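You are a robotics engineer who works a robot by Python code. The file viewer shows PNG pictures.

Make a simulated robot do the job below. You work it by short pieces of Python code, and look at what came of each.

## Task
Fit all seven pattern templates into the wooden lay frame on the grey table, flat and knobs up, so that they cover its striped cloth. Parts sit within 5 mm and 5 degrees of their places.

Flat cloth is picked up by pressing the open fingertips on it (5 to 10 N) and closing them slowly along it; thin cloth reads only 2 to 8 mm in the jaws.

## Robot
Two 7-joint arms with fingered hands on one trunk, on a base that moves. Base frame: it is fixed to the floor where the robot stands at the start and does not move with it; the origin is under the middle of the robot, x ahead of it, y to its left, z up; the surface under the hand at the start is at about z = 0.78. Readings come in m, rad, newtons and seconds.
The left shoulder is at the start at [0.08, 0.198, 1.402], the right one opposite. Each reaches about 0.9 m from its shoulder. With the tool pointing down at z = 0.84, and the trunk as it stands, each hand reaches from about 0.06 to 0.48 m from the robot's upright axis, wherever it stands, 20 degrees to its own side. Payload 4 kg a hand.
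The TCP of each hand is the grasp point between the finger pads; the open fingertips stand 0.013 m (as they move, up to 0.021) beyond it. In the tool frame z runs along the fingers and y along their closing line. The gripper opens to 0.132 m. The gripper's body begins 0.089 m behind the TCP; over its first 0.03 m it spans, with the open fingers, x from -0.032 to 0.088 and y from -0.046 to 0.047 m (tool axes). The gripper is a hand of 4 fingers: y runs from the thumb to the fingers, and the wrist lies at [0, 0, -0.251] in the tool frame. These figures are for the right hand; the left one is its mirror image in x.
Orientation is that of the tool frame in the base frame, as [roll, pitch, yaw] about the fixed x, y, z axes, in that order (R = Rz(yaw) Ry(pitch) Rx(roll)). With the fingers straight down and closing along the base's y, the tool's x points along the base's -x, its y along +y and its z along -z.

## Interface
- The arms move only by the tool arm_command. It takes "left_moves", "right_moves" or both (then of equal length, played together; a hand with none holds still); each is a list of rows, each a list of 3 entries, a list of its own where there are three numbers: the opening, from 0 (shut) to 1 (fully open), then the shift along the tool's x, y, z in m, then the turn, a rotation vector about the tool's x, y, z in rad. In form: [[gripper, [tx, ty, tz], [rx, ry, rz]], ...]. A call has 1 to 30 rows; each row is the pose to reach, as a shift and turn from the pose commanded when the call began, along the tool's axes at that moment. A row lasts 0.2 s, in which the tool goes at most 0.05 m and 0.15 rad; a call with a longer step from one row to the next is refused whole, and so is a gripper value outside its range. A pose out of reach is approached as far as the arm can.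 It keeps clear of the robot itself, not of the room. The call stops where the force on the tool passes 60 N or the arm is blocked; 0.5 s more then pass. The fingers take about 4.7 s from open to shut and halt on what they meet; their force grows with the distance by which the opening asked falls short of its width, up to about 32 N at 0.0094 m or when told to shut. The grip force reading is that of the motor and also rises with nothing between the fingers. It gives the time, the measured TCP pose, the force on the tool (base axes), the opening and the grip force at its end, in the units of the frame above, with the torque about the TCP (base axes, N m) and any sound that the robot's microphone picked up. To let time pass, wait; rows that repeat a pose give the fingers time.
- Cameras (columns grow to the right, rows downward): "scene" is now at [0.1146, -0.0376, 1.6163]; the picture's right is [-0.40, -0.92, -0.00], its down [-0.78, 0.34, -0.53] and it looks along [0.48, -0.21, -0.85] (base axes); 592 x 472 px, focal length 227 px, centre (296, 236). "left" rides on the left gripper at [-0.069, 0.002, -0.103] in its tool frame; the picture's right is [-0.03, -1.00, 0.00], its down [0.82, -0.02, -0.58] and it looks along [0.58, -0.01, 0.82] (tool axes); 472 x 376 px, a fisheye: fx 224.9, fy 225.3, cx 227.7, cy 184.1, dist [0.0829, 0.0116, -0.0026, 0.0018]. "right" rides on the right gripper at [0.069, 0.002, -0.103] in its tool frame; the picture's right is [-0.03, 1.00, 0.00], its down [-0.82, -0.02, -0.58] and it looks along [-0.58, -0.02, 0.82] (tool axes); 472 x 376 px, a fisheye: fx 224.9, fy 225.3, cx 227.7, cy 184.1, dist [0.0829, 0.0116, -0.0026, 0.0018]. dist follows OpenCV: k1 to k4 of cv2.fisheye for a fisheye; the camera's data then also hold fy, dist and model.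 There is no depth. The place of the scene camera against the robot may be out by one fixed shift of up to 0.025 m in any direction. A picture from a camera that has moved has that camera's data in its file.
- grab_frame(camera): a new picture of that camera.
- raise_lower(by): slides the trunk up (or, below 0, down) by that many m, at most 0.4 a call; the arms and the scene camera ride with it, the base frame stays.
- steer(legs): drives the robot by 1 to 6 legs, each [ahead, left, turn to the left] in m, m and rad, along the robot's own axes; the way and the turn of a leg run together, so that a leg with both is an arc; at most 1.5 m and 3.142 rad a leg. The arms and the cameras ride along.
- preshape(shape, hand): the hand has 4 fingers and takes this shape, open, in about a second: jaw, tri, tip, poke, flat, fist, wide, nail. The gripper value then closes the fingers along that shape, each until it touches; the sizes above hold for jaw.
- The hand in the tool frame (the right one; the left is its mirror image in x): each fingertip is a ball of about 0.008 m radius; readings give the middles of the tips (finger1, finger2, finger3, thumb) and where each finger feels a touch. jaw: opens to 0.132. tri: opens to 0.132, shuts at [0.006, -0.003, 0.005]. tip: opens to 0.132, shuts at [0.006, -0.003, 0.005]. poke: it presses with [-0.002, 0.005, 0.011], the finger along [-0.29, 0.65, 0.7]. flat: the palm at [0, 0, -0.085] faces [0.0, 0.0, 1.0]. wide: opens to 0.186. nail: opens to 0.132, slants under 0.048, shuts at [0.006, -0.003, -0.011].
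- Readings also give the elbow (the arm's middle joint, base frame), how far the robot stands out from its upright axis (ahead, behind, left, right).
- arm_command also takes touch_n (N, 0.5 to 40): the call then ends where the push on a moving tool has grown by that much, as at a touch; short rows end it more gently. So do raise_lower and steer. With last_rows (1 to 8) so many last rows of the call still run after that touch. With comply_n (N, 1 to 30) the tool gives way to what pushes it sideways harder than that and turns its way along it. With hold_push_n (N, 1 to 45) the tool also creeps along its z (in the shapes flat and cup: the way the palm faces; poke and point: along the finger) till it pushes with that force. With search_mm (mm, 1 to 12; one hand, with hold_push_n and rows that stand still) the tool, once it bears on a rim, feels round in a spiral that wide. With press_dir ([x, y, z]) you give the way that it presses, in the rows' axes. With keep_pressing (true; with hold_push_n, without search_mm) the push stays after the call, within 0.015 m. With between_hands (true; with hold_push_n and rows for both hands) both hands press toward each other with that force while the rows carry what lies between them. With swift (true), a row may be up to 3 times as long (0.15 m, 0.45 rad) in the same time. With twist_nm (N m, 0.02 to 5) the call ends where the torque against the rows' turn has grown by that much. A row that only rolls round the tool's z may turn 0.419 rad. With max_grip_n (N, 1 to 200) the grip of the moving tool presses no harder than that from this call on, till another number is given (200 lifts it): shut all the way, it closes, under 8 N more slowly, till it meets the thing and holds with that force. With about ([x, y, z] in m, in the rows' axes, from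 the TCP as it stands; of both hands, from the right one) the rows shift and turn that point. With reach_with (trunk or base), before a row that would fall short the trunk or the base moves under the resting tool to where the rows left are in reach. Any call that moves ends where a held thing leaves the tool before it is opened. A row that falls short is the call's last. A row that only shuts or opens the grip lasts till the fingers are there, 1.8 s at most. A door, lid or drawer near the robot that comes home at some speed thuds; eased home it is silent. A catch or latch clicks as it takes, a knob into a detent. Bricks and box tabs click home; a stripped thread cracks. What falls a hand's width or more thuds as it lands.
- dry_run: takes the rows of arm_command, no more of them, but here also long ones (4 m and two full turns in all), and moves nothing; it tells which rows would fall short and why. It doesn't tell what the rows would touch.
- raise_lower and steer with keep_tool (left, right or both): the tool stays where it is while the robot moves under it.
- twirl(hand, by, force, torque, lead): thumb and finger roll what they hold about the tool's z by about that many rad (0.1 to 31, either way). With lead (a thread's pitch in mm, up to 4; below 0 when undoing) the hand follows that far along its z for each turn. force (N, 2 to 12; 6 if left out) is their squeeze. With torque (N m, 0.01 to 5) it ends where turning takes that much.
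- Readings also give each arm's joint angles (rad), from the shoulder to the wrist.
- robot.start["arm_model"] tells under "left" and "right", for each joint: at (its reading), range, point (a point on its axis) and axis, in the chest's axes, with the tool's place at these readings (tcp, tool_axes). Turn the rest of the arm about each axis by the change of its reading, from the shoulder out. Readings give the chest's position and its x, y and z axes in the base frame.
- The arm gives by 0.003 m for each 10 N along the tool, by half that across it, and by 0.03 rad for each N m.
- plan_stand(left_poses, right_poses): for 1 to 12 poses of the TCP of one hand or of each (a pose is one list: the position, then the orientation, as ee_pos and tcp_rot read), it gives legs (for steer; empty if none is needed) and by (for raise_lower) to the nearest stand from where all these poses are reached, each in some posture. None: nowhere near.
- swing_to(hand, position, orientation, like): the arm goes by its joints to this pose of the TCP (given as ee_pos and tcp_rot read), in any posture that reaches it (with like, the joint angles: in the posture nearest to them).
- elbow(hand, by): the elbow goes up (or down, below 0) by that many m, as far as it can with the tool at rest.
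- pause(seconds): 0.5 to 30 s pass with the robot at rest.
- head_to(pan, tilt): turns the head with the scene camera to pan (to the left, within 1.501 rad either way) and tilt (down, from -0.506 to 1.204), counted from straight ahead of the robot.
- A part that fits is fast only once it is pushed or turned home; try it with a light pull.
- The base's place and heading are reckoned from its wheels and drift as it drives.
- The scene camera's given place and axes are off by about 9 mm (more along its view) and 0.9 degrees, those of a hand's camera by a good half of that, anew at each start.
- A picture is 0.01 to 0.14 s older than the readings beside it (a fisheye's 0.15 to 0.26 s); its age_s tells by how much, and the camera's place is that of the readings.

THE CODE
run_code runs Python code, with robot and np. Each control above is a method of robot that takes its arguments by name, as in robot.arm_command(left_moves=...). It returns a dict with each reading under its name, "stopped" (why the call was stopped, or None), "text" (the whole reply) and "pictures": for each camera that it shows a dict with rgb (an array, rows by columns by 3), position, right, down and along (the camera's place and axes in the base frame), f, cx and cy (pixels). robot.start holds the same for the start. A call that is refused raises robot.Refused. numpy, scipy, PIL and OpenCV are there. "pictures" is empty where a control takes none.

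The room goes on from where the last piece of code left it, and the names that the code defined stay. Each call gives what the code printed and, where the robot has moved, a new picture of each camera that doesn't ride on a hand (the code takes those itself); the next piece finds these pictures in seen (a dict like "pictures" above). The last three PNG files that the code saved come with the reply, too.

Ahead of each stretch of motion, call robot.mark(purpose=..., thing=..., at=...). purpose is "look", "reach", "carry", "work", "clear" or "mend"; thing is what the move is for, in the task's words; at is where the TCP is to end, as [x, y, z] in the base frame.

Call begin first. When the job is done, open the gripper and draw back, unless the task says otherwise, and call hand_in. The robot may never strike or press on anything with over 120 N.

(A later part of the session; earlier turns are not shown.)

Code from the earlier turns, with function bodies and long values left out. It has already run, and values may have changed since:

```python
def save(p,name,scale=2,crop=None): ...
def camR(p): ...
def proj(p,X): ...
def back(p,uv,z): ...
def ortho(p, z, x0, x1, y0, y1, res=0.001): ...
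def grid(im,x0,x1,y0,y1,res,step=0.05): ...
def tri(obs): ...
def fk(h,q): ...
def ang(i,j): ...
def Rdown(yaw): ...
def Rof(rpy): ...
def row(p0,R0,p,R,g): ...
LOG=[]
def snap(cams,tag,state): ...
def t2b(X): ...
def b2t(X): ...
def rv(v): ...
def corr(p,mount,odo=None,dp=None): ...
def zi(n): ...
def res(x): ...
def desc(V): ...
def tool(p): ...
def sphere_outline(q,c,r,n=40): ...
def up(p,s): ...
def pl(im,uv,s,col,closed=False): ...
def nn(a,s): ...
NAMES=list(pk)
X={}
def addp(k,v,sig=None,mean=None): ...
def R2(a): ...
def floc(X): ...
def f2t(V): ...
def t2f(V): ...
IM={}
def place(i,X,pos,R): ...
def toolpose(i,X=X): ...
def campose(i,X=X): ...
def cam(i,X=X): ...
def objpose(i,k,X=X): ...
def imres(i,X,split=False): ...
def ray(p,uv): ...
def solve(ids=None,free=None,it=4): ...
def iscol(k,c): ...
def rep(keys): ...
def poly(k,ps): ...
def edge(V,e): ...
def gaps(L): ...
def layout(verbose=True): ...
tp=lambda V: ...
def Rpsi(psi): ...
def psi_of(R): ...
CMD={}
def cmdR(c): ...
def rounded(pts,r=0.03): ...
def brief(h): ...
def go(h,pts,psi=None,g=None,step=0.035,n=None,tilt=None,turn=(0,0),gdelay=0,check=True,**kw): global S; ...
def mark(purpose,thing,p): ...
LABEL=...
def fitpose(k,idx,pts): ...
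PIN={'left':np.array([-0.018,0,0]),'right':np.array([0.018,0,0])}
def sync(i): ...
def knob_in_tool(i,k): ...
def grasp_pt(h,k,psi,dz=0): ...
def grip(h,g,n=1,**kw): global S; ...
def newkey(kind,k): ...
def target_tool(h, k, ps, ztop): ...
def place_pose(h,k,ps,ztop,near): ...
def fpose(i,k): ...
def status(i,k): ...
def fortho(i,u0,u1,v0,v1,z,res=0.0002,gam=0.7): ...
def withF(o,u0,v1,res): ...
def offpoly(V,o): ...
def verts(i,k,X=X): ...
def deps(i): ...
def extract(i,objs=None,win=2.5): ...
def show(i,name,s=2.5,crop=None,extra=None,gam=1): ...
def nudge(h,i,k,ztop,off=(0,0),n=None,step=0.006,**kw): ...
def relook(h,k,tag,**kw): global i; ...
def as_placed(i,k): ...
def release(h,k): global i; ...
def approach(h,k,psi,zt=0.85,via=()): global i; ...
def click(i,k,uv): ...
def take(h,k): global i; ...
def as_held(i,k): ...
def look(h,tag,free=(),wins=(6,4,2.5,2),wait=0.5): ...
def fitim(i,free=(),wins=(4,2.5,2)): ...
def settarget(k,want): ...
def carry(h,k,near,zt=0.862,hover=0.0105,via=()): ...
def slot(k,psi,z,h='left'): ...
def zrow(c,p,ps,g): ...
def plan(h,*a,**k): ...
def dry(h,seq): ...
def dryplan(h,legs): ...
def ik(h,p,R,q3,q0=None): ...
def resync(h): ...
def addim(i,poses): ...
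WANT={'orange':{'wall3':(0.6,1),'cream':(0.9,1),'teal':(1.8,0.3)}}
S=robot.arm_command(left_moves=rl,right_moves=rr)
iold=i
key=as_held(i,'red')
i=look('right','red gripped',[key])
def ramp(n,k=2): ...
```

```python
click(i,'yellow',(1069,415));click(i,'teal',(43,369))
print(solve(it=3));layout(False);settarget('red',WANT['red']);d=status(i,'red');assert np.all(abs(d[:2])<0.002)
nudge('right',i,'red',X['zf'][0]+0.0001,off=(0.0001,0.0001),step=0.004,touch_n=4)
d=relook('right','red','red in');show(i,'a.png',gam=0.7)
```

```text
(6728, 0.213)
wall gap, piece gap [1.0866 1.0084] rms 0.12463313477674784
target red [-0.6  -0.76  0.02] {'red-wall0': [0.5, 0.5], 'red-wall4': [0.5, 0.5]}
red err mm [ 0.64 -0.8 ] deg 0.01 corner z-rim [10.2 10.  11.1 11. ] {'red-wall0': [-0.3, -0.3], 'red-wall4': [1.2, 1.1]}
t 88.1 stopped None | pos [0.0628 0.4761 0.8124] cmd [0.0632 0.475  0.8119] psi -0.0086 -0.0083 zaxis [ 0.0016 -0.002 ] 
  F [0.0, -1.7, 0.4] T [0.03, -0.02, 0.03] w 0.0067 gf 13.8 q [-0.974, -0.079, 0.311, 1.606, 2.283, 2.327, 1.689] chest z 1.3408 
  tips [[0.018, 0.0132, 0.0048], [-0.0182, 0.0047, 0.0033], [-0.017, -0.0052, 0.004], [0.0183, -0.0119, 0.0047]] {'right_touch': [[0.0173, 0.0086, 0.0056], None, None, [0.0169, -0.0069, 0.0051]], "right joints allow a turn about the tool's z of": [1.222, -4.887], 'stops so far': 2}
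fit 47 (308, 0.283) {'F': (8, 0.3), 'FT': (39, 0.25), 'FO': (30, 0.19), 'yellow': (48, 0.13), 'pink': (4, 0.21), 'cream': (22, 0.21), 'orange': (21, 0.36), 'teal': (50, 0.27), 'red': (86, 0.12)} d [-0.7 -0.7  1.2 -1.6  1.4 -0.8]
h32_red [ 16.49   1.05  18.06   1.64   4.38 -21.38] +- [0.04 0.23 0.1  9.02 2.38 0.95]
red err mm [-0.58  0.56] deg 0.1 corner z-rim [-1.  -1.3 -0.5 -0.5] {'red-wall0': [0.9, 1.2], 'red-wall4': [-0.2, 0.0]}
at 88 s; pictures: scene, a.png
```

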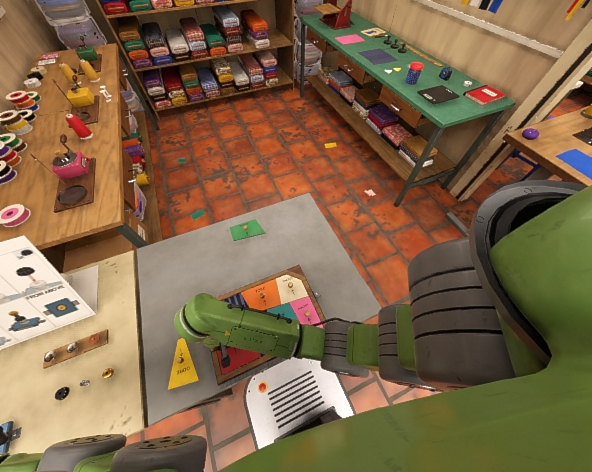

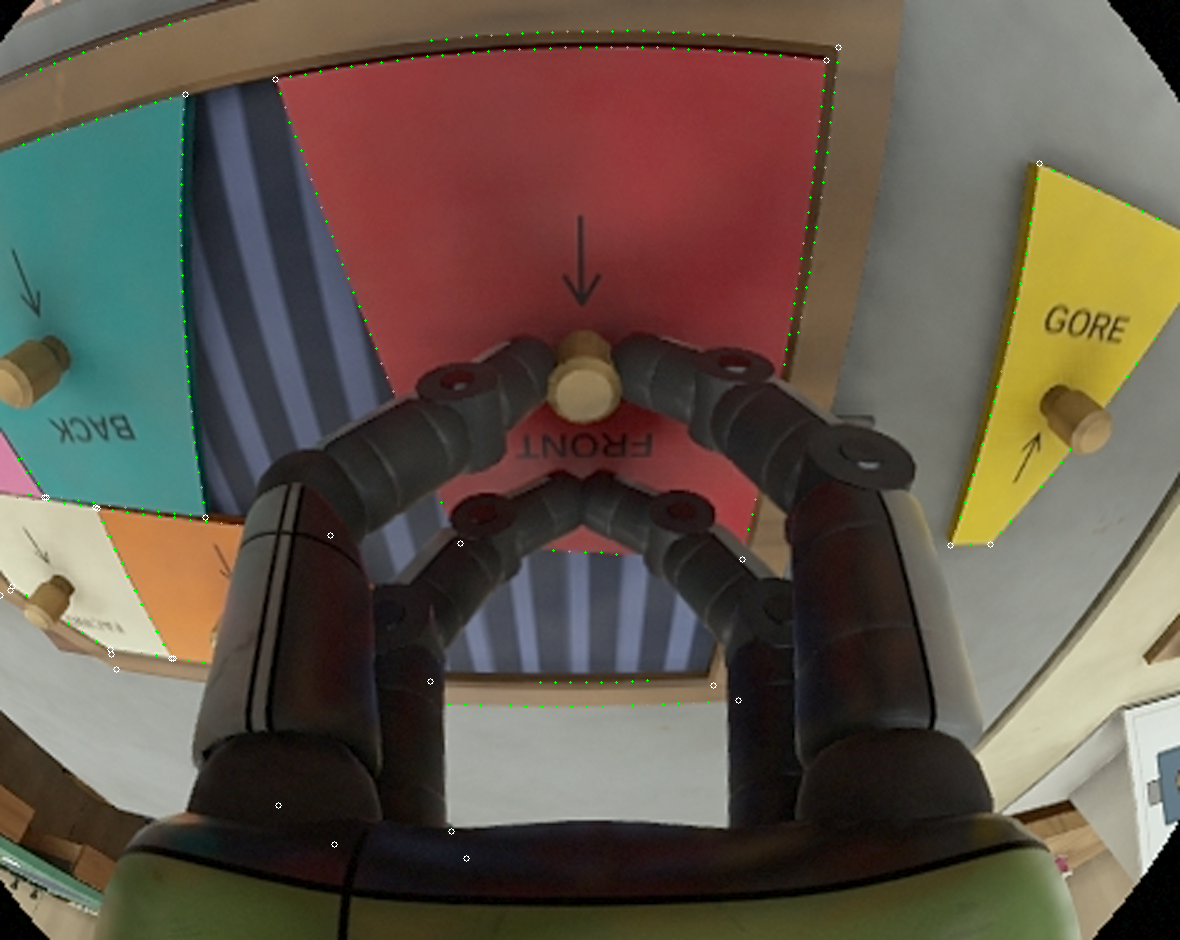

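```python
nudge('right',i,'red',X['zf'][0]-0.0001,off=(-0.0003,-0.0003))
d=relook('right','red','red seated');zz=verts(i,'red')[:,2]-X['zf'][0]
if np.all(abs(d[:2])<0.0012) and zz.max()<0.0012:
    release('right','red');show(i,'b.png',gam=0.7)
    sync(i);approach('right','yellow',0.0)
show(i,'a.png',gam=0.7)
```

```text
t 89.1 stopped None | pos [0.0627 0.4755 0.8111] cmd [0.0634 0.4746 0.8117] psi -0.0086 -0.01 zaxis [ 0.0016 -0.002 ] 
  F [0.0, 0.6, 1.5] T [0.03, -0.01, -0.04] w 0.0067 gf 14.3 q [-0.976, -0.08, 0.309, 1.609, 2.285, 2.325, 1.691] chest z 1.3408 
  tips [[0.018, 0.0132, 0.0048], [-0.0182, 0.0047, 0.0033], [-0.017, -0.0052, 0.004], [0.0183, -0.0119, 0.0047]] {'right_touch': [[0.0176, 0.009, 0.0053], None, None, [0.0176, -0.0075, 0.0045]], "right joints allow a turn about the tool's z of": [1.222, -4.887], 'stops so far': 2}
fit 48 (294, 0.262) {'FT': (30, 0.2), 'FO': (32, 0.18), 'yellow': (49, 0.11), 'pink': (4, 0.24), 'cream': (22, 0.19), 'orange': (21, 0.39), 'teal': (50, 0.22), 'red': (86, 0.11)} d [ 0.8 -0.4 -0.5 -1.7  1.8 -0.9]
h33_red [ 16.39   1.02  18.01   1.37   4.42 -24.69] +- [0.04 0.23 0.1  9.15 2.43 0.98]
red err mm [-0.41 -0.41] deg -0.09 corner z-rim [-0.9 -1.3 -0.8 -0.6] {'red-wall0': [0.1, 0.0], 'red-wall4': [0.2, -0.0]}
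t 90.4 stopped None | pos [0.063  0.4753 0.8107] cmd [0.0634 0.4746 0.8117] psi -0.0086 -0.01 zaxis [ 0.0016 -0.002 ] 
  F [-0.1, -1.9, 0.0] T [0.0, 0.02, -0.01] w 0.0297 gf 0.1 q [-0.976, -0.08, 0.309, 1.607, 2.285, 2.325, 1.691] chest z 1.3408 
  tips [[0.0178, 0.0227, 0.0066], [-0.0176, 0.0212, 0.0048], [-0.018, -0.0221, 0.0051], [0.0178, -0.0231, 0.005]] {'left_mean force': [-0.09, -0.02, 0.1], 'right_mean force': [0.27, 0.19, 0.57], "right joints allow a turn about the tool's z of": [1.222, -4.887], 'stops so far': 2}
fit 49 (321, 0.282) {'F': (18, 0.16), 'FT': (31, 0.27), 'FO': (35, 0.21), 'yellow': (48, 0.14), 'pink': (4, 0.16), 'cream': (22, 0.2), 'orange': (22, 0.37), 'teal': (50, 0.22), 'red': (91, 0.15)} d [ 0.7 -0.5 -0.5 -1.8  2.2 -1.2]
red err mm [-0.26 -0.44] deg -0.14 corner z-rim [-0.9 -0.9 -0.9 -0.9] {'red-wall0': [0.2, -0.1], 'red-wall4': [0.4, 0.1]}
t 92.7 stopped None | pos [-0.0899  0.4954  0.8311] cmd [-0.0894  0.4946  0.8315] psi 0.0004 0.0 zaxis [ 0.0046 -0.004 ] 
  F [-0.2, -0.4, 0.0] T [-0.01, 0.01, 0.01] w 0.0303 gf 0.0 q [-1.114, 0.461, 0.14, 1.126, 2.398, 2.145, 1.936] chest z 1.3408 
  tips [[0.0178, 0.0227, 0.0066], [-0.0184, 0.0226, 0.0051], [-0.0178, -0.0218, 0.0046], [0.0178, -0.0231, 0.005]] {"right joints allow a turn about the tool's z of": [1.047, -5.061], 'stops so far': 2}
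fit 50 (187, 0.298) {'FO': (37, 0.21), 'yellow': (78, 0.18), 'orange': (17, 0.37), 'red': (55, 0.18)} d [-0.9 -1.1  1.  -1.3  1.3  0.5]
[ 0.0179 -0.      0.0339]
at 93 s; pictures: scene, b.png, a.png
```

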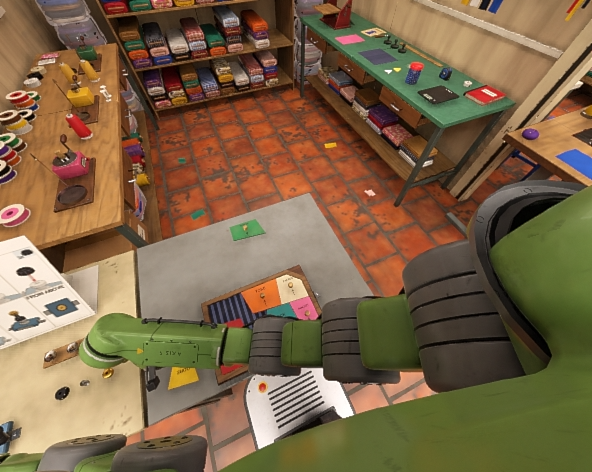

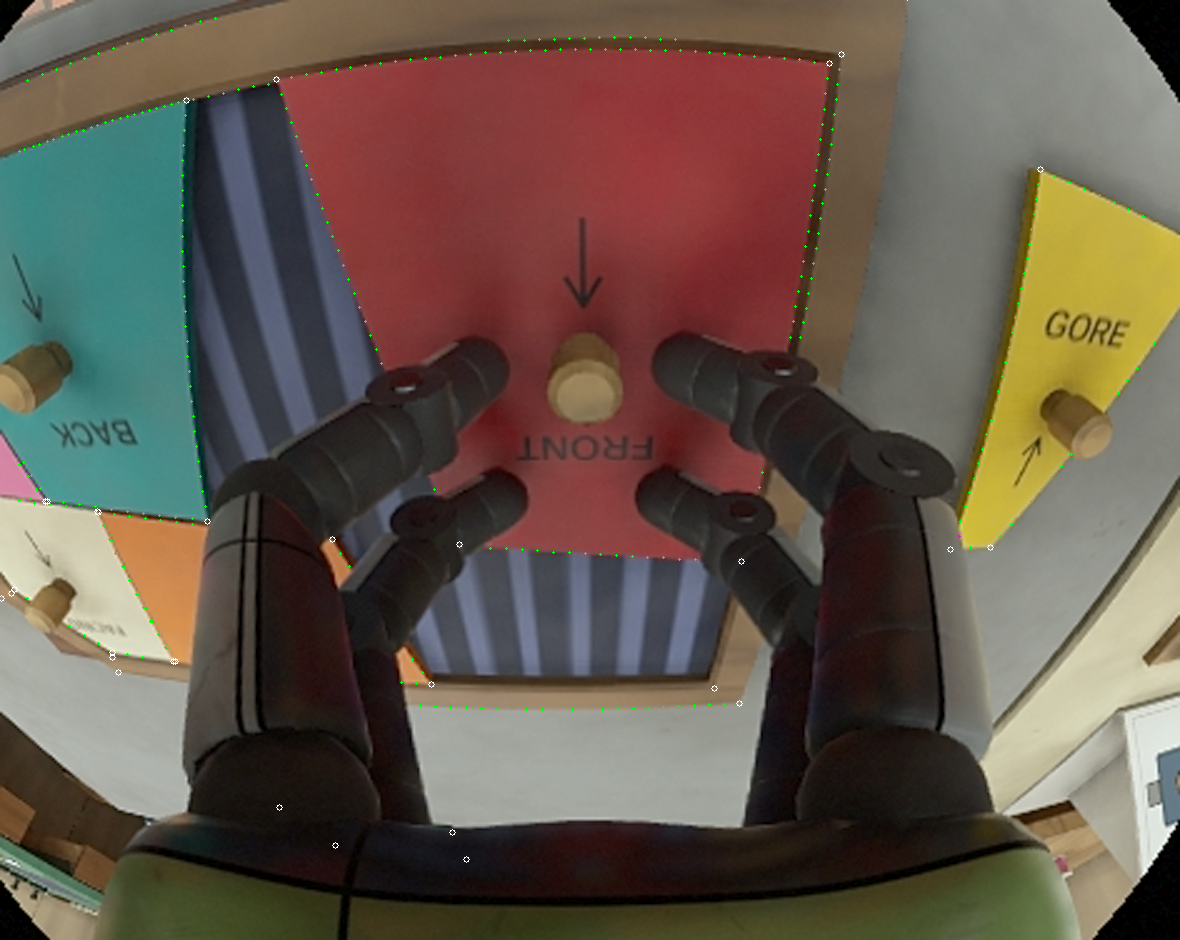

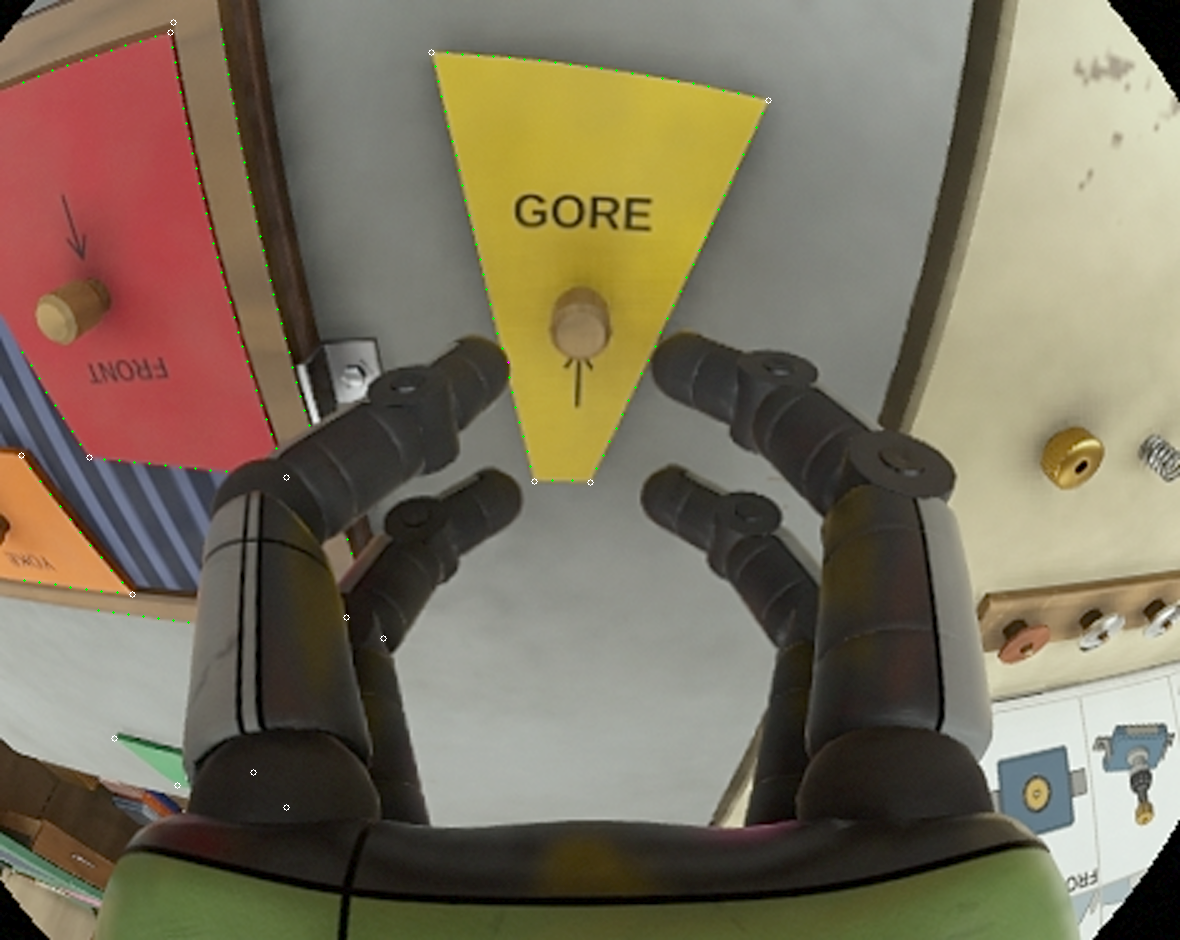

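```python
click(i,'yellow',(581,330));click(i,'red',(57,320));print(solve(it=3));print(knob_in_tool(i,'yellow'))
ok=take('right','yellow');show(i,'b.png')
WANT['yellow']={'wall0':(0.9,1),'red':(1.6,1),'teal':(1.6,1),'orange':(1.6,1)}
if ok and S['right_touch'][0] and S['right_touch'][3]:
    print(solve(it=2));layout(False);settarget('yellow',WANT['yellow'])
    carry('right','yellow',3.18,hover=0.012)
show(i,'a.png',gam=0.7)
```

```text
(7842, 0.216)
[0.0179 0.0002 0.0338]
t 93.9 stopped None | pos [-0.0902  0.4946  0.8037] cmd [-0.09    0.4947  0.8034] psi 0.0004 0.0 zaxis [ 0.0046 -0.004 ] 
  F [0.0, -0.6, 1.0] T [0.0, 0.0, -0.03] w 0.0303 gf 0.0 q [-1.114, 0.483, 0.082, 1.075, 2.47, 2.016, 2.009] chest z 1.3415 
  tips [[0.0178, 0.0227, 0.0066], [-0.0184, 0.0226, 0.0051], [-0.0178, -0.0218, 0.0046], [0.0178, -0.0231, 0.005]] {"right joints allow a turn about the tool's z of": [0.873, -5.061], 'stops so far': 2}
fit 51 (170, 0.23) {'FO': (31, 0.16), 'yellow': (83, 0.19), 'orange': (9, 0.52), 'red': (47, 0.07)} d [-1.3  0.1  0.9  0.6 -0.2 -1.6]
knob offset [0.2 0.1 0.6]
t 95.7 stopped None | pos [-0.0908  0.4949  0.8034] cmd [-0.09    0.4947  0.8034] psi 0.0004 0.0 zaxis [ 0.0036 -0.004 ] 
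  F [-0.7, -0.2, 0.2] T [-0.02, -0.02, 0.01] w 0.0089 gf 14.0 q [-1.114, 0.485, 0.08, 1.073, 2.471, 2.012, 2.011] chest z 1.3415 
  tips [[0.0175, 0.013, 0.0043], [-0.0184, 0.0048, 0.004], [-0.018, -0.0047, 0.004], [0.0178, -0.0133, 0.0049]] {'left_mean force': [0.03, 0.24, 0.06], 'right_mean force': [-0.13, 0.07, 0.04], 'right_touch': [[0.0177, 0.0079, 0.0039], None, None, [0.0189, -0.0087, 0.0039]], "right joints allow a turn about the tool's z of": [0.873, -5.061], 'stops so far': 2}
fit 52 (163, 0.182) {'FO': (32, 0.05), 'yellow': (71, 0.15), 'orange': (9, 0.25), 'red': (51, 0.12)} d [-1.5 -0.2 -0.4 -0.6  1.4 -1.8]
h35_yellow [  17.79   -0.37   16.51   -7.69    5.75 1539.88] +- [0.04 0.11 0.16 9.16 3.99 1.07]
(8175, 0.213)
wall gap, piece gap [1.1023 1.0402] rms 0.10584324194969882
target yellow [-0.16 -0.32  0.  ] {'yellow-wall0': [0.6, 0.8], 'red-yellow': [2.0, 1.8], 'yellow-teal': [2.1, 1.7], 'yellow-orange': [1.5, 1.6]}
[0.1427 0.4357 0.823 ] 3.2107700805052533
t 101.5 stopped None | pos [0.142  0.4366 0.824 ] cmd [0.1427 0.4357 0.823 ] psi -3.0756 3.2108 zaxis [0.0006 0.    ] 
  F [0.4, 0.0, -0.4] T [-0.03, 0.01, 0.0] w 0.0088 gf 14.1 q [-0.93, -0.644, 0.86, 1.555, 2.354, 2.215, -1.497] chest z 1.3414 
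  tips [[0.0175, 0.013, 0.0043], [-0.0184, 0.0048, 0.004], [-0.018, -0.0047, 0.004], [0.0178, -0.0133, 0.0049]] {'right_touch': [[0.0182, 0.0078, 0.004], None, None, [0.0193, -0.0086, 0.004]], "right joints allow a turn about the tool's z of": [4.712, -1.571], 'stops so far': 2}
fit 53 (223, 0.279) {'F': (27, 0.31), 'FT': (20, 0.09), 'FO': (11, 0.47), 'yellow': (69, 0.11), 'pink': (10, 0.11), 'cream': (13, 0.23), 'orange': (10, 0.28), 'teal': (14, 0.39), 'red': (49, 0.19)} d [ 0.1  1.   0.5 -1.1  0.3  1.9]
h36_yellow [  17.86   -0.18   16.19  -10.33   17.1  1523.73] +- [0.04 0.1  0.13 8.66 3.39 1.01]
yellow err mm [-1.91  0.49] deg -0.94 corner z-rim [14.  12.7 15.1 15.4] {'yellow-wall0': [1.3, 1.2], 'red-yellow': [-0.8, 1.1], 'yellow-teal': [5.0, 2.5], 'yellow-orange': [1.8, 1.2]}
at 101 s; pictures: scene, b.png, a.png
```

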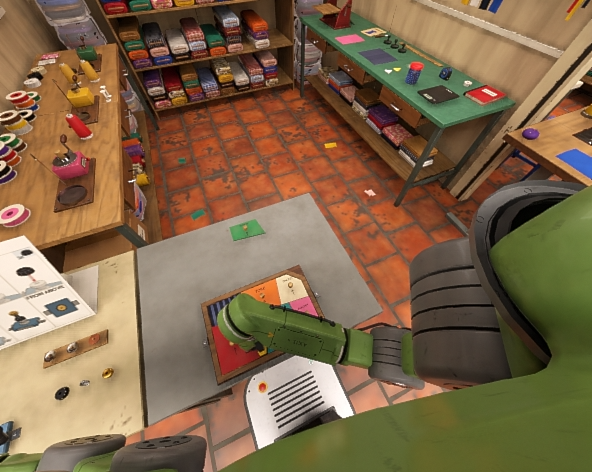

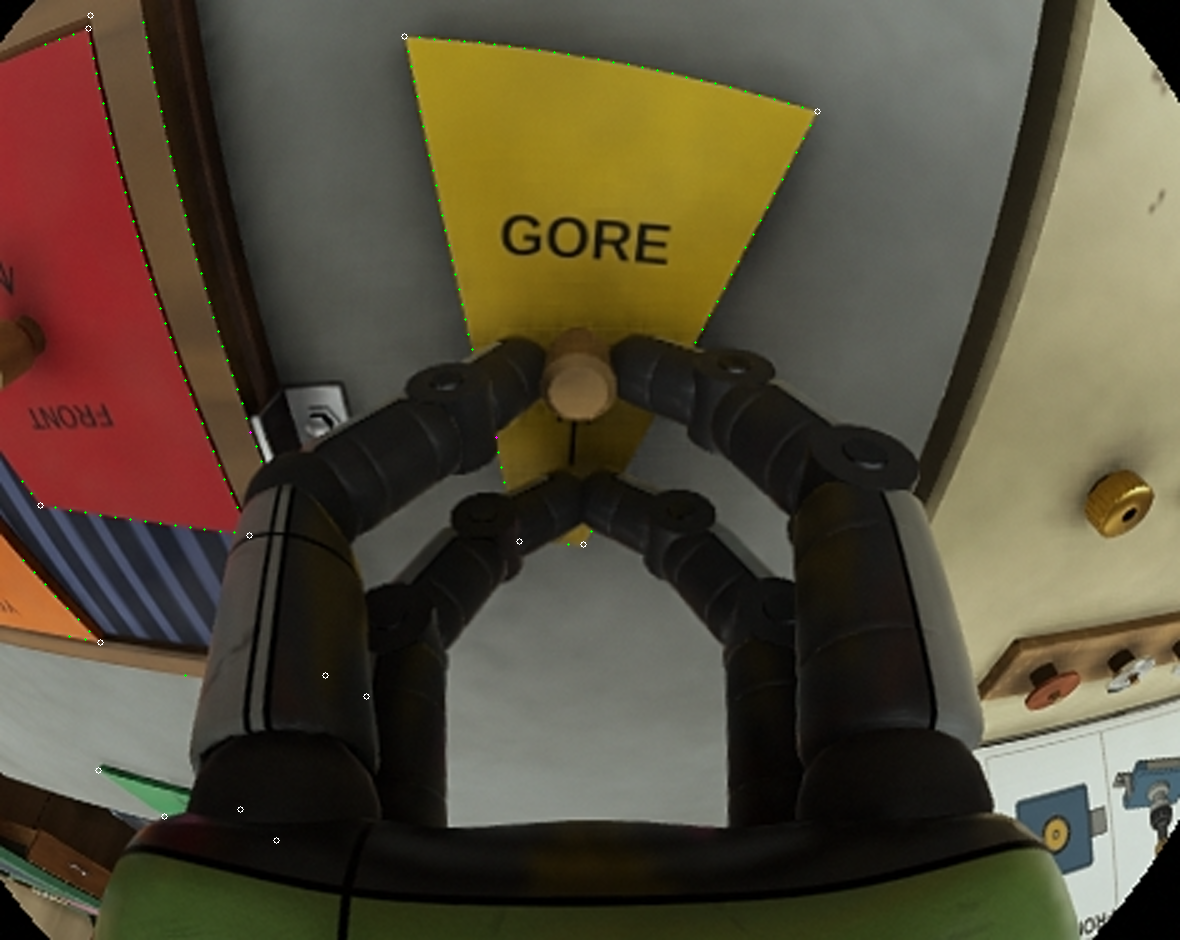

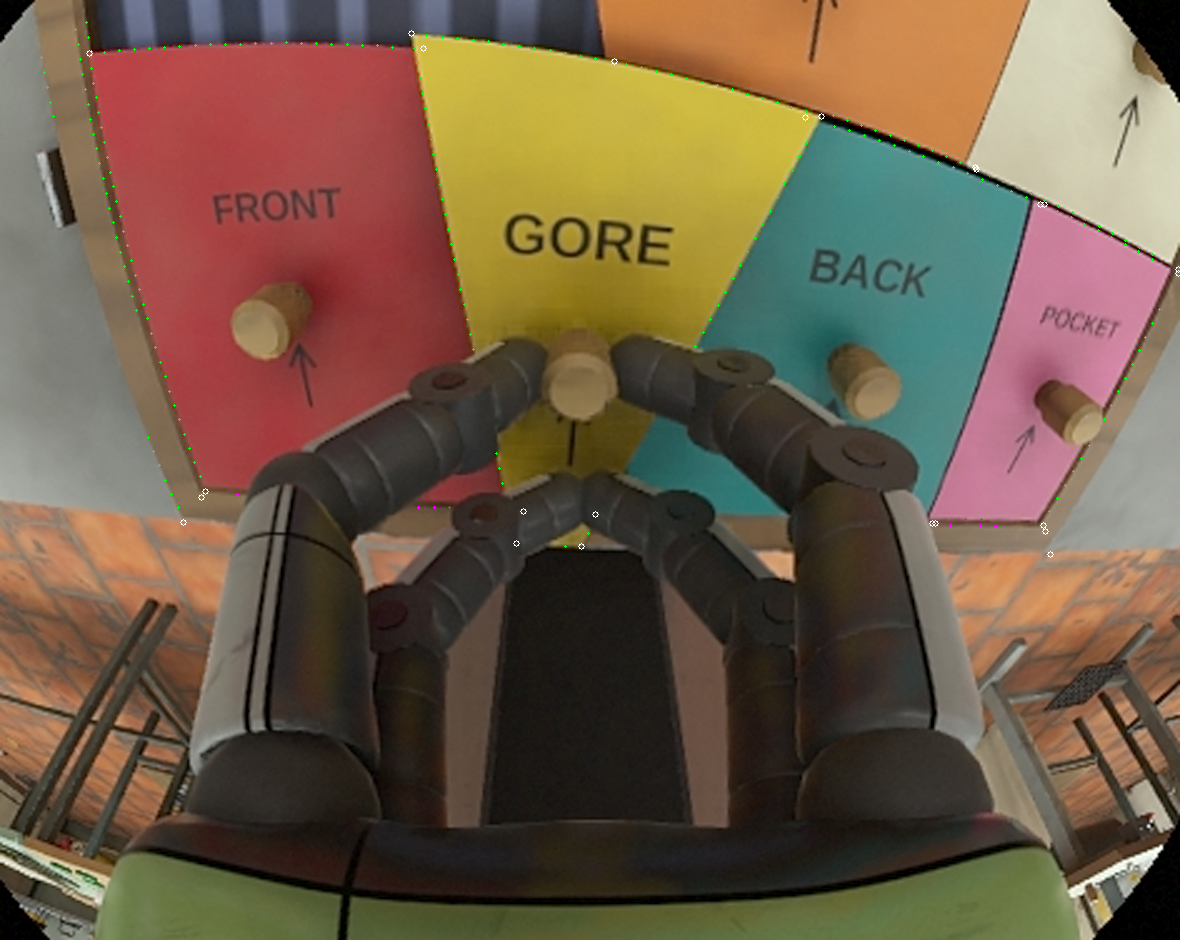

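```python
print(solve(it=2));settarget('yellow',WANT['yellow']);status(i,'yellow')
def mingap(i,k):
    L={n:fpose(i,n) for n in NAMES if IM[i]['poses'][n][0] in 'fhg'};g=gaps(L)
    return min(v.min() for a,v in g.items() if k in a and not a[1].startswith('wall')),min(v.min() for a,v in g.items() if k in a and a[1].startswith('wall'))
nudge('right',i,'yellow',X['zr'][0]+0.007,step=0.004)
d=relook('right','yellow','yellow low');mg=mingap(i,'yellow');print(mg)
if mg[0]>0.0005 and mg[1]>-0.0007:
    nudge('right',i,'yellow',X['zf'][0],step=0.004,touch_n=4)
    d=relook('right','yellow','yellow in')
show(i,'a.png',gam=0.7)
```

```text
(8398, 0.213)
target yellow [-0.16 -0.32 -0.  ] {'yellow-wall0': [0.6, 0.7], 'red-yellow': [2.0, 1.7], 'yellow-teal': [2.1, 1.7], 'yellow-orange': [1.4, 1.6]}
yellow err mm [-2.01  0.5 ] deg -0.97 corner z-rim [13.9 12.7 15.  15.3] {'yellow-wall0': [1.3, 1.2], 'red-yellow': [-0.9, 1.1], 'yellow-teal': [5.1, 2.6], 'yellow-orange': [1.8, 1.2]}
t 102.5 stopped None | pos [0.1446 0.4354 0.8167] cmd [0.1429 0.4358 0.8177] psi -3.0556 3.2277 zaxis [ 0.0038 -0.0017] 
  F [0.1, 0.3, 0.2] T [-0.01, 0.03, 0.01] w 0.0088 gf 13.8 q [-0.927, -0.642, 0.843, 1.552, 2.372, 2.189, -1.503] chest z 1.3414 
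  tips [[0.0175, 0.013, 0.0043], [-0.0184, 0.0048, 0.004], [-0.018, -0.0047, 0.004], [0.0178, -0.0133, 0.0049]] {'right_touch': [[0.018, 0.0078, 0.0051], None, None, [0.019, -0.009, 0.0041]], "right joints allow a turn about the tool's z of": [4.538, -1.571], 'stops so far': 2}
fit 54 (335, 0.201) {'FO': (15, 0.16), 'yellow': (68, 0.13), 'pink': (48, 0.11), 'cream': (24, 0.4), 'orange': (38, 0.31), 'teal': (39, 0.18), 'red': (81, 0.12), 'FT': (22, 0.07)} d [-1.5 -1.4 -0.7  1.   0.1  0.9]
h37_yellow [  17.88   -0.32   16.16  -15.33   18.66 1524.  ] +- [0.04 0.1  0.17 8.66 4.29 1.01]
yellow err mm [ 2.29 -0.61] deg -0.02 corner z-rim [6.2 4.4 7.4 7.8] {'yellow-wall0': [-0.0, 0.1], 'red-yellow': [4.1, 3.9], 'yellow-teal': [-0.3, -0.7], 'yellow-orange': [1.8, 1.9]}
(np.float64(-0.0006890918963653806), np.float64(-3.696529200999943e-06))
at 103 s; pictures: scene, a.png
```

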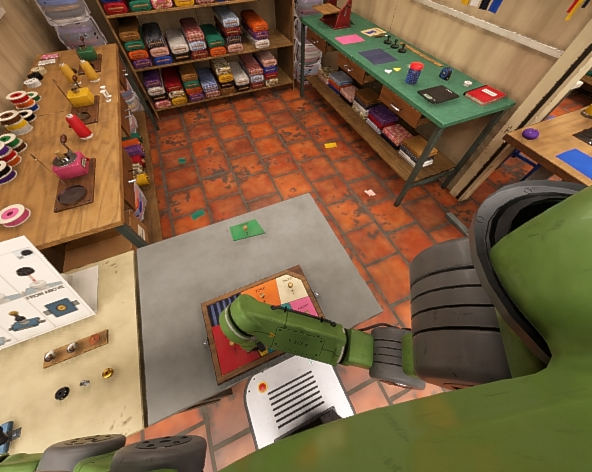

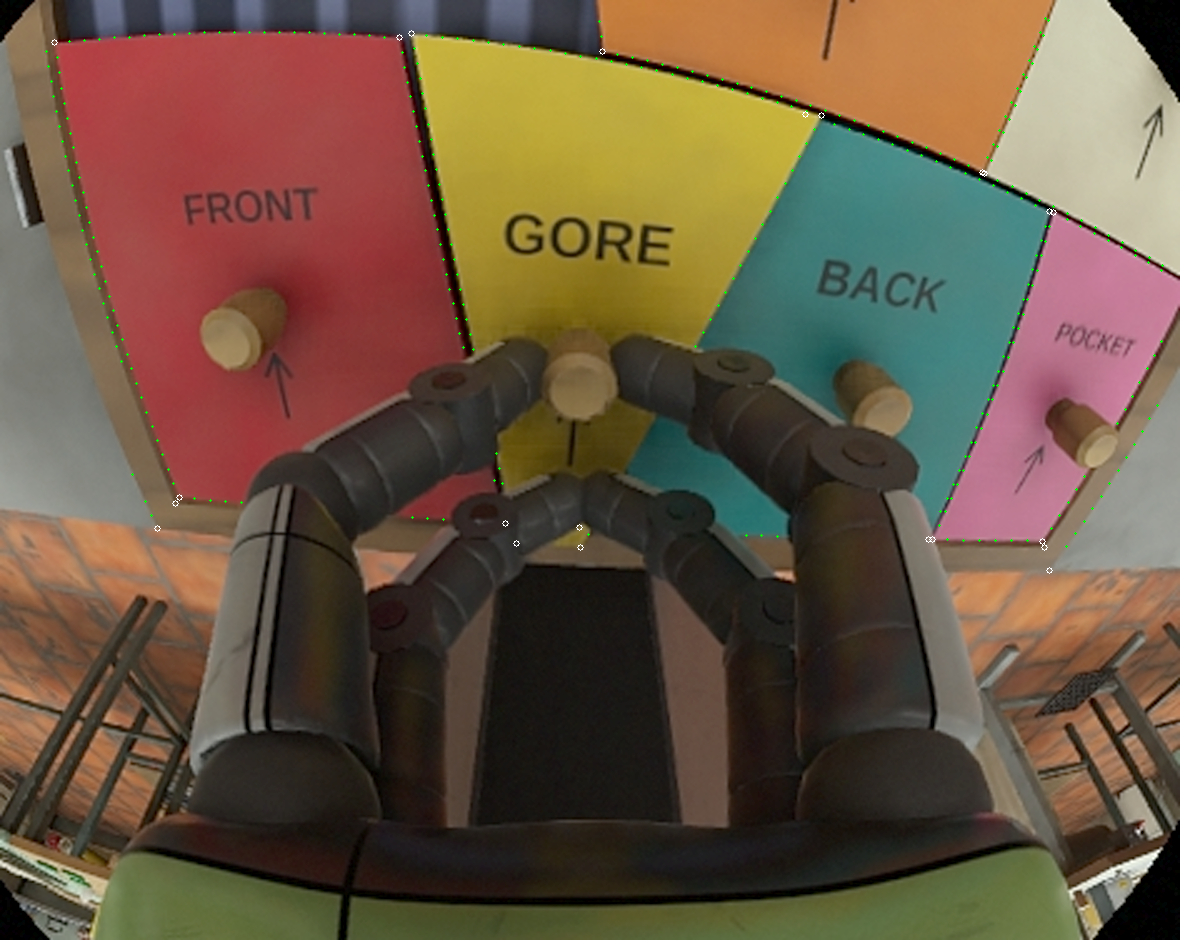

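```python
nudge('right',i,'yellow',objpose(i,'yellow')[0][2],step=0.004)
d=relook('right','yellow','yellow low2');mg=mingap(i,'yellow');print(mg)
if mg[0]>0.0005 and mg[1]>-0.0007:
    nudge('right',i,'yellow',X['zf'][0],off=tuple(0.3*d[:2]),step=0.004,touch_n=4)
    d=relook('right','yellow','yellow in')
show(i,'a.png',gam=0.7)
```

```text
t 103.6 stopped None | pos [0.1429 0.4371 0.8171] cmd [0.143  0.4358 0.8171] psi -3.0556 3.228 zaxis [ 0.0038 -0.0017] 
  F [-0.1, 0.0, -0.2] T [-0.01, 0.01, -0.02] w 0.0088 gf 14.2 q [-0.929, -0.635, 0.843, 1.545, 2.372, 2.189, -1.503] chest z 1.3414 
  tips [[0.0175, 0.013, 0.0043], [-0.0184, 0.0048, 0.004], [-0.018, -0.0047, 0.004], [0.0178, -0.0133, 0.0049]] {'right_touch': [[0.0184, 0.0074, 0.0039], None, None, [0.0192, -0.0074, 0.0045]], "right joints allow a turn about the tool's z of": [4.538, -1.571], 'stops so far': 2}
fit 55 (298, 0.185) {'FT': (23, 0.06), 'FO': (11, 0.11), 'yellow': (69, 0.12), 'pink': (48, 0.1), 'cream': (24, 0.42), 'orange': (24, 0.3), 'teal': (40, 0.24), 'red': (59, 0.09)} d [-1.7  0.3  0.   0.2  0.9 -1.9]
h38_yellow [  17.84   -0.26   16.24  -11.28   15.99 1524.01] +- [0.04 0.1  0.13 8.66 3.31 1.  ]
yellow err mm [0.8  0.41] deg -0.02 corner z-rim [6.2 4.8 7.4 7.7] {'yellow-wall0': [1.0, 1.1], 'red-yellow': [2.8, 2.6], 'yellow-teal': [1.5, 1.0], 'yellow-orange': [1.0, 1.1]}
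(np.float64(0.0009727755222529755), np.float64(0.00101604039352797))
t 104.8 stopped None | pos [0.142  0.4356 0.8098] cmd [0.1432 0.4359 0.8099] psi -3.0576 3.2284 zaxis [ 0.0037 -0.0017] 
  F [-0.7, -1.6, 1.9] T [0.01, -0.03, 0.0] w 0.0089 gf 13.6 q [-0.932, -0.623, 0.82, 1.538, 2.389, 2.159, -1.48] chest z 1.3415 
  tips [[0.0175, 0.013, 0.0043], [-0.0184, 0.0048, 0.004], [-0.018, -0.0047, 0.004], [0.018, -0.0131, 0.0046]] {'right_touch': [[0.0177, 0.0085, 0.0046], None, None, [0.0193, -0.0078, 0.0037]], "right joints allow a turn about the tool's z of": [4.538, -1.571], 'stops so far': 2}
fit 56 (328, 0.19) {'FT': (25, 0.08), 'FO': (17, 0.16), 'yellow': (70, 0.09), 'pink': (43, 0.15), 'cream': (22, 0.4), 'orange': (25, 0.36), 'teal': (41, 0.2), 'red': (82, 0.1), 'F': (3, 1.68)} d [-0.1 -0.5  0.1 -1.   1.2  0.4]
h39_yellow [  18.08   -0.36   16.15  -12.32   -3.21 1524.13] +- [0.04 0.1  0.13 8.97 3.33 0.99]
yellow err mm [0.25 0.73] deg 0.0 corner z-rim [ 0.2 -1.1 -1.1 -0.8] {'yellow-wall0': [1.3, 1.5], 'red-yellow': [2.4, 2.1], 'yellow-teal': [2.1, 1.7], 'yellow-orange': [0.7, 0.8]}
at 105 s; pictures: scene, a.png
```

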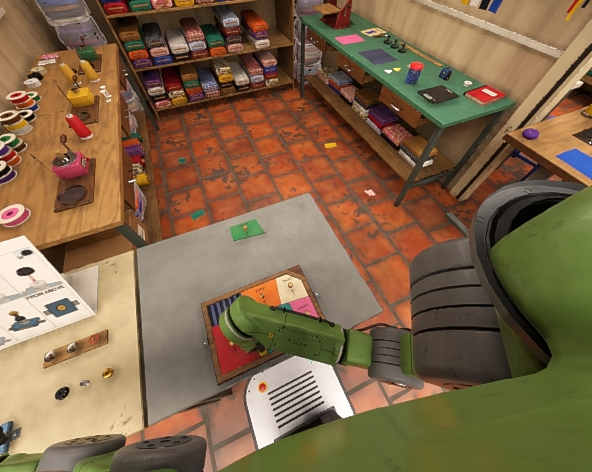

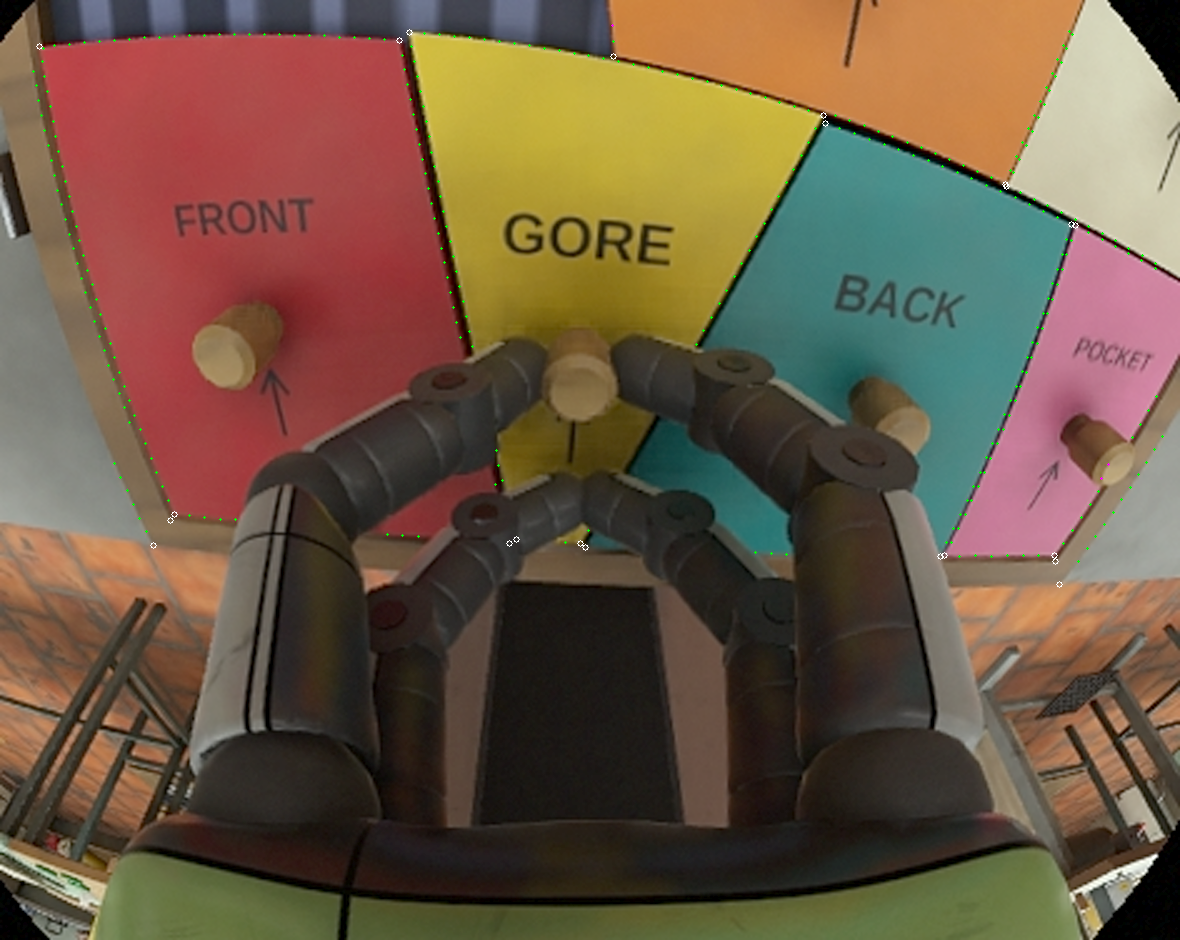

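```python
nudge('right',i,'yellow',objpose(i,'yellow')[0][2],off=(0.0002,-0.0005))
d=relook('right','yellow','yellow seated');zz=verts(i,'yellow')[:,2]-X['zf'][0]
if np.all(abs(d[:2])<0.0015) and zz.max()<0.0015: release('right','yellow')
show(i,'a.png',gam=0.7)
sync(i);c=CMD['right']['p'];gp=grasp_pt('right','green',3.23)
for ex in (0,0.01,0.02):
    print(ex,dry('right',[([c[0],c[1],0.87],3.23),(gp+[0,0,0.06],3.23),(gp+[0,ex,0],3.23)]))
```

```text
t 106.0 stopped None | pos [0.1422 0.4349 0.8105] cmd [0.1432 0.4351 0.8099] psi -3.0556 3.2284 zaxis [ 0.0038 -0.0017] 
  F [0.7, -0.1, 0.6] T [0.03, -0.05, 0.01] w 0.0089 gf 13.8 q [-0.934, -0.627, 0.819, 1.543, 2.389, 2.157, -1.478] chest z 1.3414 
  tips [[0.0175, 0.013, 0.0043], [-0.0184, 0.0048, 0.004], [-0.018, -0.0047, 0.004], [0.018, -0.0131, 0.0046]] {'right_touch': [[0.0181, 0.0083, 0.0042], None, None, [0.0189, -0.0073, 0.0038]], "right joints allow a turn about the tool's z of": [4.538, -1.571], 'stops so far': 2}
fit 57 (338, 0.196) {'F': (3, 1.43), 'FT': (25, 0.06), 'FO': (13, 0.24), 'yellow': (69, 0.1), 'pink': (43, 0.13), 'cream': (22, 0.37), 'orange': (39, 0.15), 'teal': (41, 0.22), 'red': (83, 0.11)} d [-0.8 -1.2 -0.1  0.4 -0.3 -0. ]
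h40_yellow [  18.19   -0.51   16.05   -7.37    0.79 1517.34] +- [0.04 0.1  0.13 8.86 3.4  1.01]
yellow err mm [ 0.07 -0.77] deg -0.41 corner z-rim [-0.7 -1.5 -1.2 -1. ] {'yellow-wall0': [-0.1, -0.1], 'red-yellow': [1.5, 2.2], 'yellow-teal': [2.2, 0.9], 'yellow-orange': [2.5, 2.3]}
t 107.4 stopped None | pos [0.1426 0.4348 0.808 ] cmd [0.1432 0.4351 0.8099] psi -3.0556 3.2284 zaxis [ 0.0038 -0.0017] 
  F [-0.3, -0.3, 0.6] T [0.0, -0.04, 0.03] w 0.032 gf 0.0 q [-0.932, -0.625, 0.817, 1.539, 2.391, 2.155, -1.477] chest z 1.3414 
  tips [[0.0178, 0.0226, 0.0053], [-0.0173, 0.0219, 0.0048], [-0.018, -0.023, 0.0052], [0.0176, -0.024, 0.005]] {'left_mean force': [0.27, 0.29, 0.23], 'right_mean force': [0.04, -0.33, 0.77], "right joints allow a turn about the tool's z of": [4.538, -1.571], 'stops so far': 2}
fit 58 (358, 0.261) {'F': (3, 1.19), 'FO': (15, 0.33), 'yellow': (83, 0.24), 'pink': (41, 0.16), 'cream': (22, 0.35), 'orange': (39, 0.2), 'teal': (55, 0.22), 'red': (75, 0.09), 'FT': (25, 0.13)} d [-0.4 -1.6 -0.7  1.4 -0.7  0.2]
yellow err mm [ 0.15 -0.73] deg -0.41 corner z-rim [-0.8 -0.8 -0.8 -0.8] {'yellow-wall0': [-0.0, -0.0], 'red-yellow': [1.6, 2.3], 'yellow-teal': [2.1, 0.8], 'yellow-orange': [2.4, 2.2]}
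0 every row is in reach
0.01 right hand would fall short: row 3 (row 3: the arm is stretched; short by 0.007 m and 0.0 rad; the last pose is in reach with the trunk moved by -0.15 m; with reach_with the robot looks for a place from which the rows are in reach)
0.02 right hand would fall short: row 3 (row 3: the arm is stretched; short by 0.019 m and 0.0 rad; the last pose is in reach with the trunk moved by -0.05 m; with reach_with the robot looks for a place from which the rows are in reach)
at 107 s; pictures: scene, a.png
```

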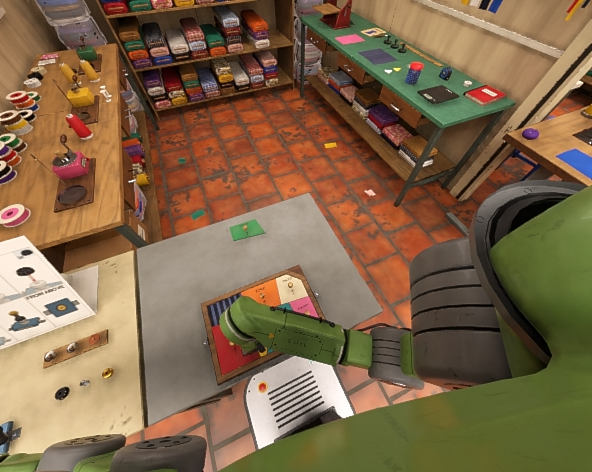

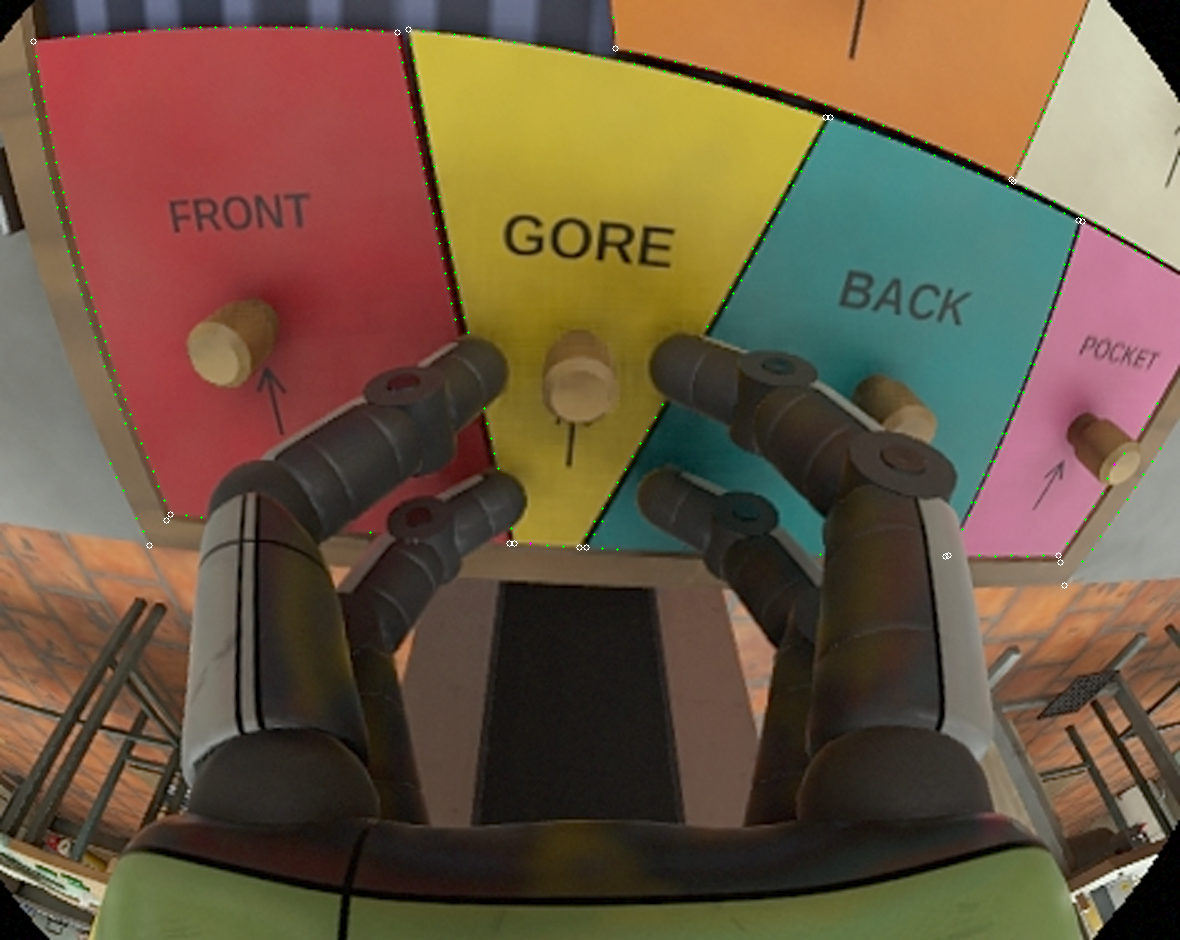

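```python
ps=CMD['right']['psi'];gp=grasp_pt('right','green',ps);mark('reach',LABEL['green'],gp)
go('right',[[c[0],c[1],0.852],gp+[0,0,0.08]],psi=ps)
if not S['stopped']:
    S=robot.raise_lower(by=-0.05)
    for h in CMD: CMD[h]['p']=CMD[h]['p']+[0,0,-0.05]
    brief('right');print(b2t(S['left_ee_pos']))
i=look('right','green hover');print(knob_in_tool(i,'green'));show(i,'a.png',gam=0.7)
```

```text
t 111.5 stopped None | pos [0.2225 0.8291 0.885 ] cmd [0.2235 0.828  0.8833] psi -3.0556 3.2284 zaxis [ 0.0038 -0.0017] 
  F [1.1, -0.5, 0.8] T [0.01, -0.03, -0.02] w 0.0321 gf 0.1 q [-0.253, 0.658, 0.433, 0.515, 2.499, 1.96, -2.049] chest z 1.3414 
  tips [[0.0178, 0.0226, 0.0053], [-0.0175, 0.0225, 0.0048], [-0.018, -0.023, 0.0052], [0.0176, -0.024, 0.005]] {"right joints allow a turn about the tool's z of": [5.061, -1.047], 'stops so far': 2}
t 112.7 stopped None | pos [0.2225 0.8273 0.8343] cmd [0.2235 0.828  0.8333] psi -3.0556 3.2284 zaxis [ 0.0038 -0.0017] 
  F [0.6, 0.2, -0.1] T [-0.01, 0.01, -0.02] w 0.0321 gf 0.1 q [-0.253, 0.66, 0.428, 0.515, 2.501, 1.957, -2.047] chest z 1.2917 
  tips [[0.0178, 0.0226, 0.0053], [-0.0175, 0.0225, 0.0048], [-0.018, -0.023, 0.0052], [0.0176, -0.024, 0.005]] {'stops so far': 2}
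[-0.4013  0.4202  0.8961]
fit 59 (90, 0.562) {'FO': (3, 0.25), 'cream': (8, 0.17), 'orange': (15, 0.3), 'green': (64, 0.42)} d [ 0.2  0.9  0.4  0.3 -0.  -0.5]
[0.0177 0.0004 0.0367]
at 113 s; pictures: scene, a.png
```

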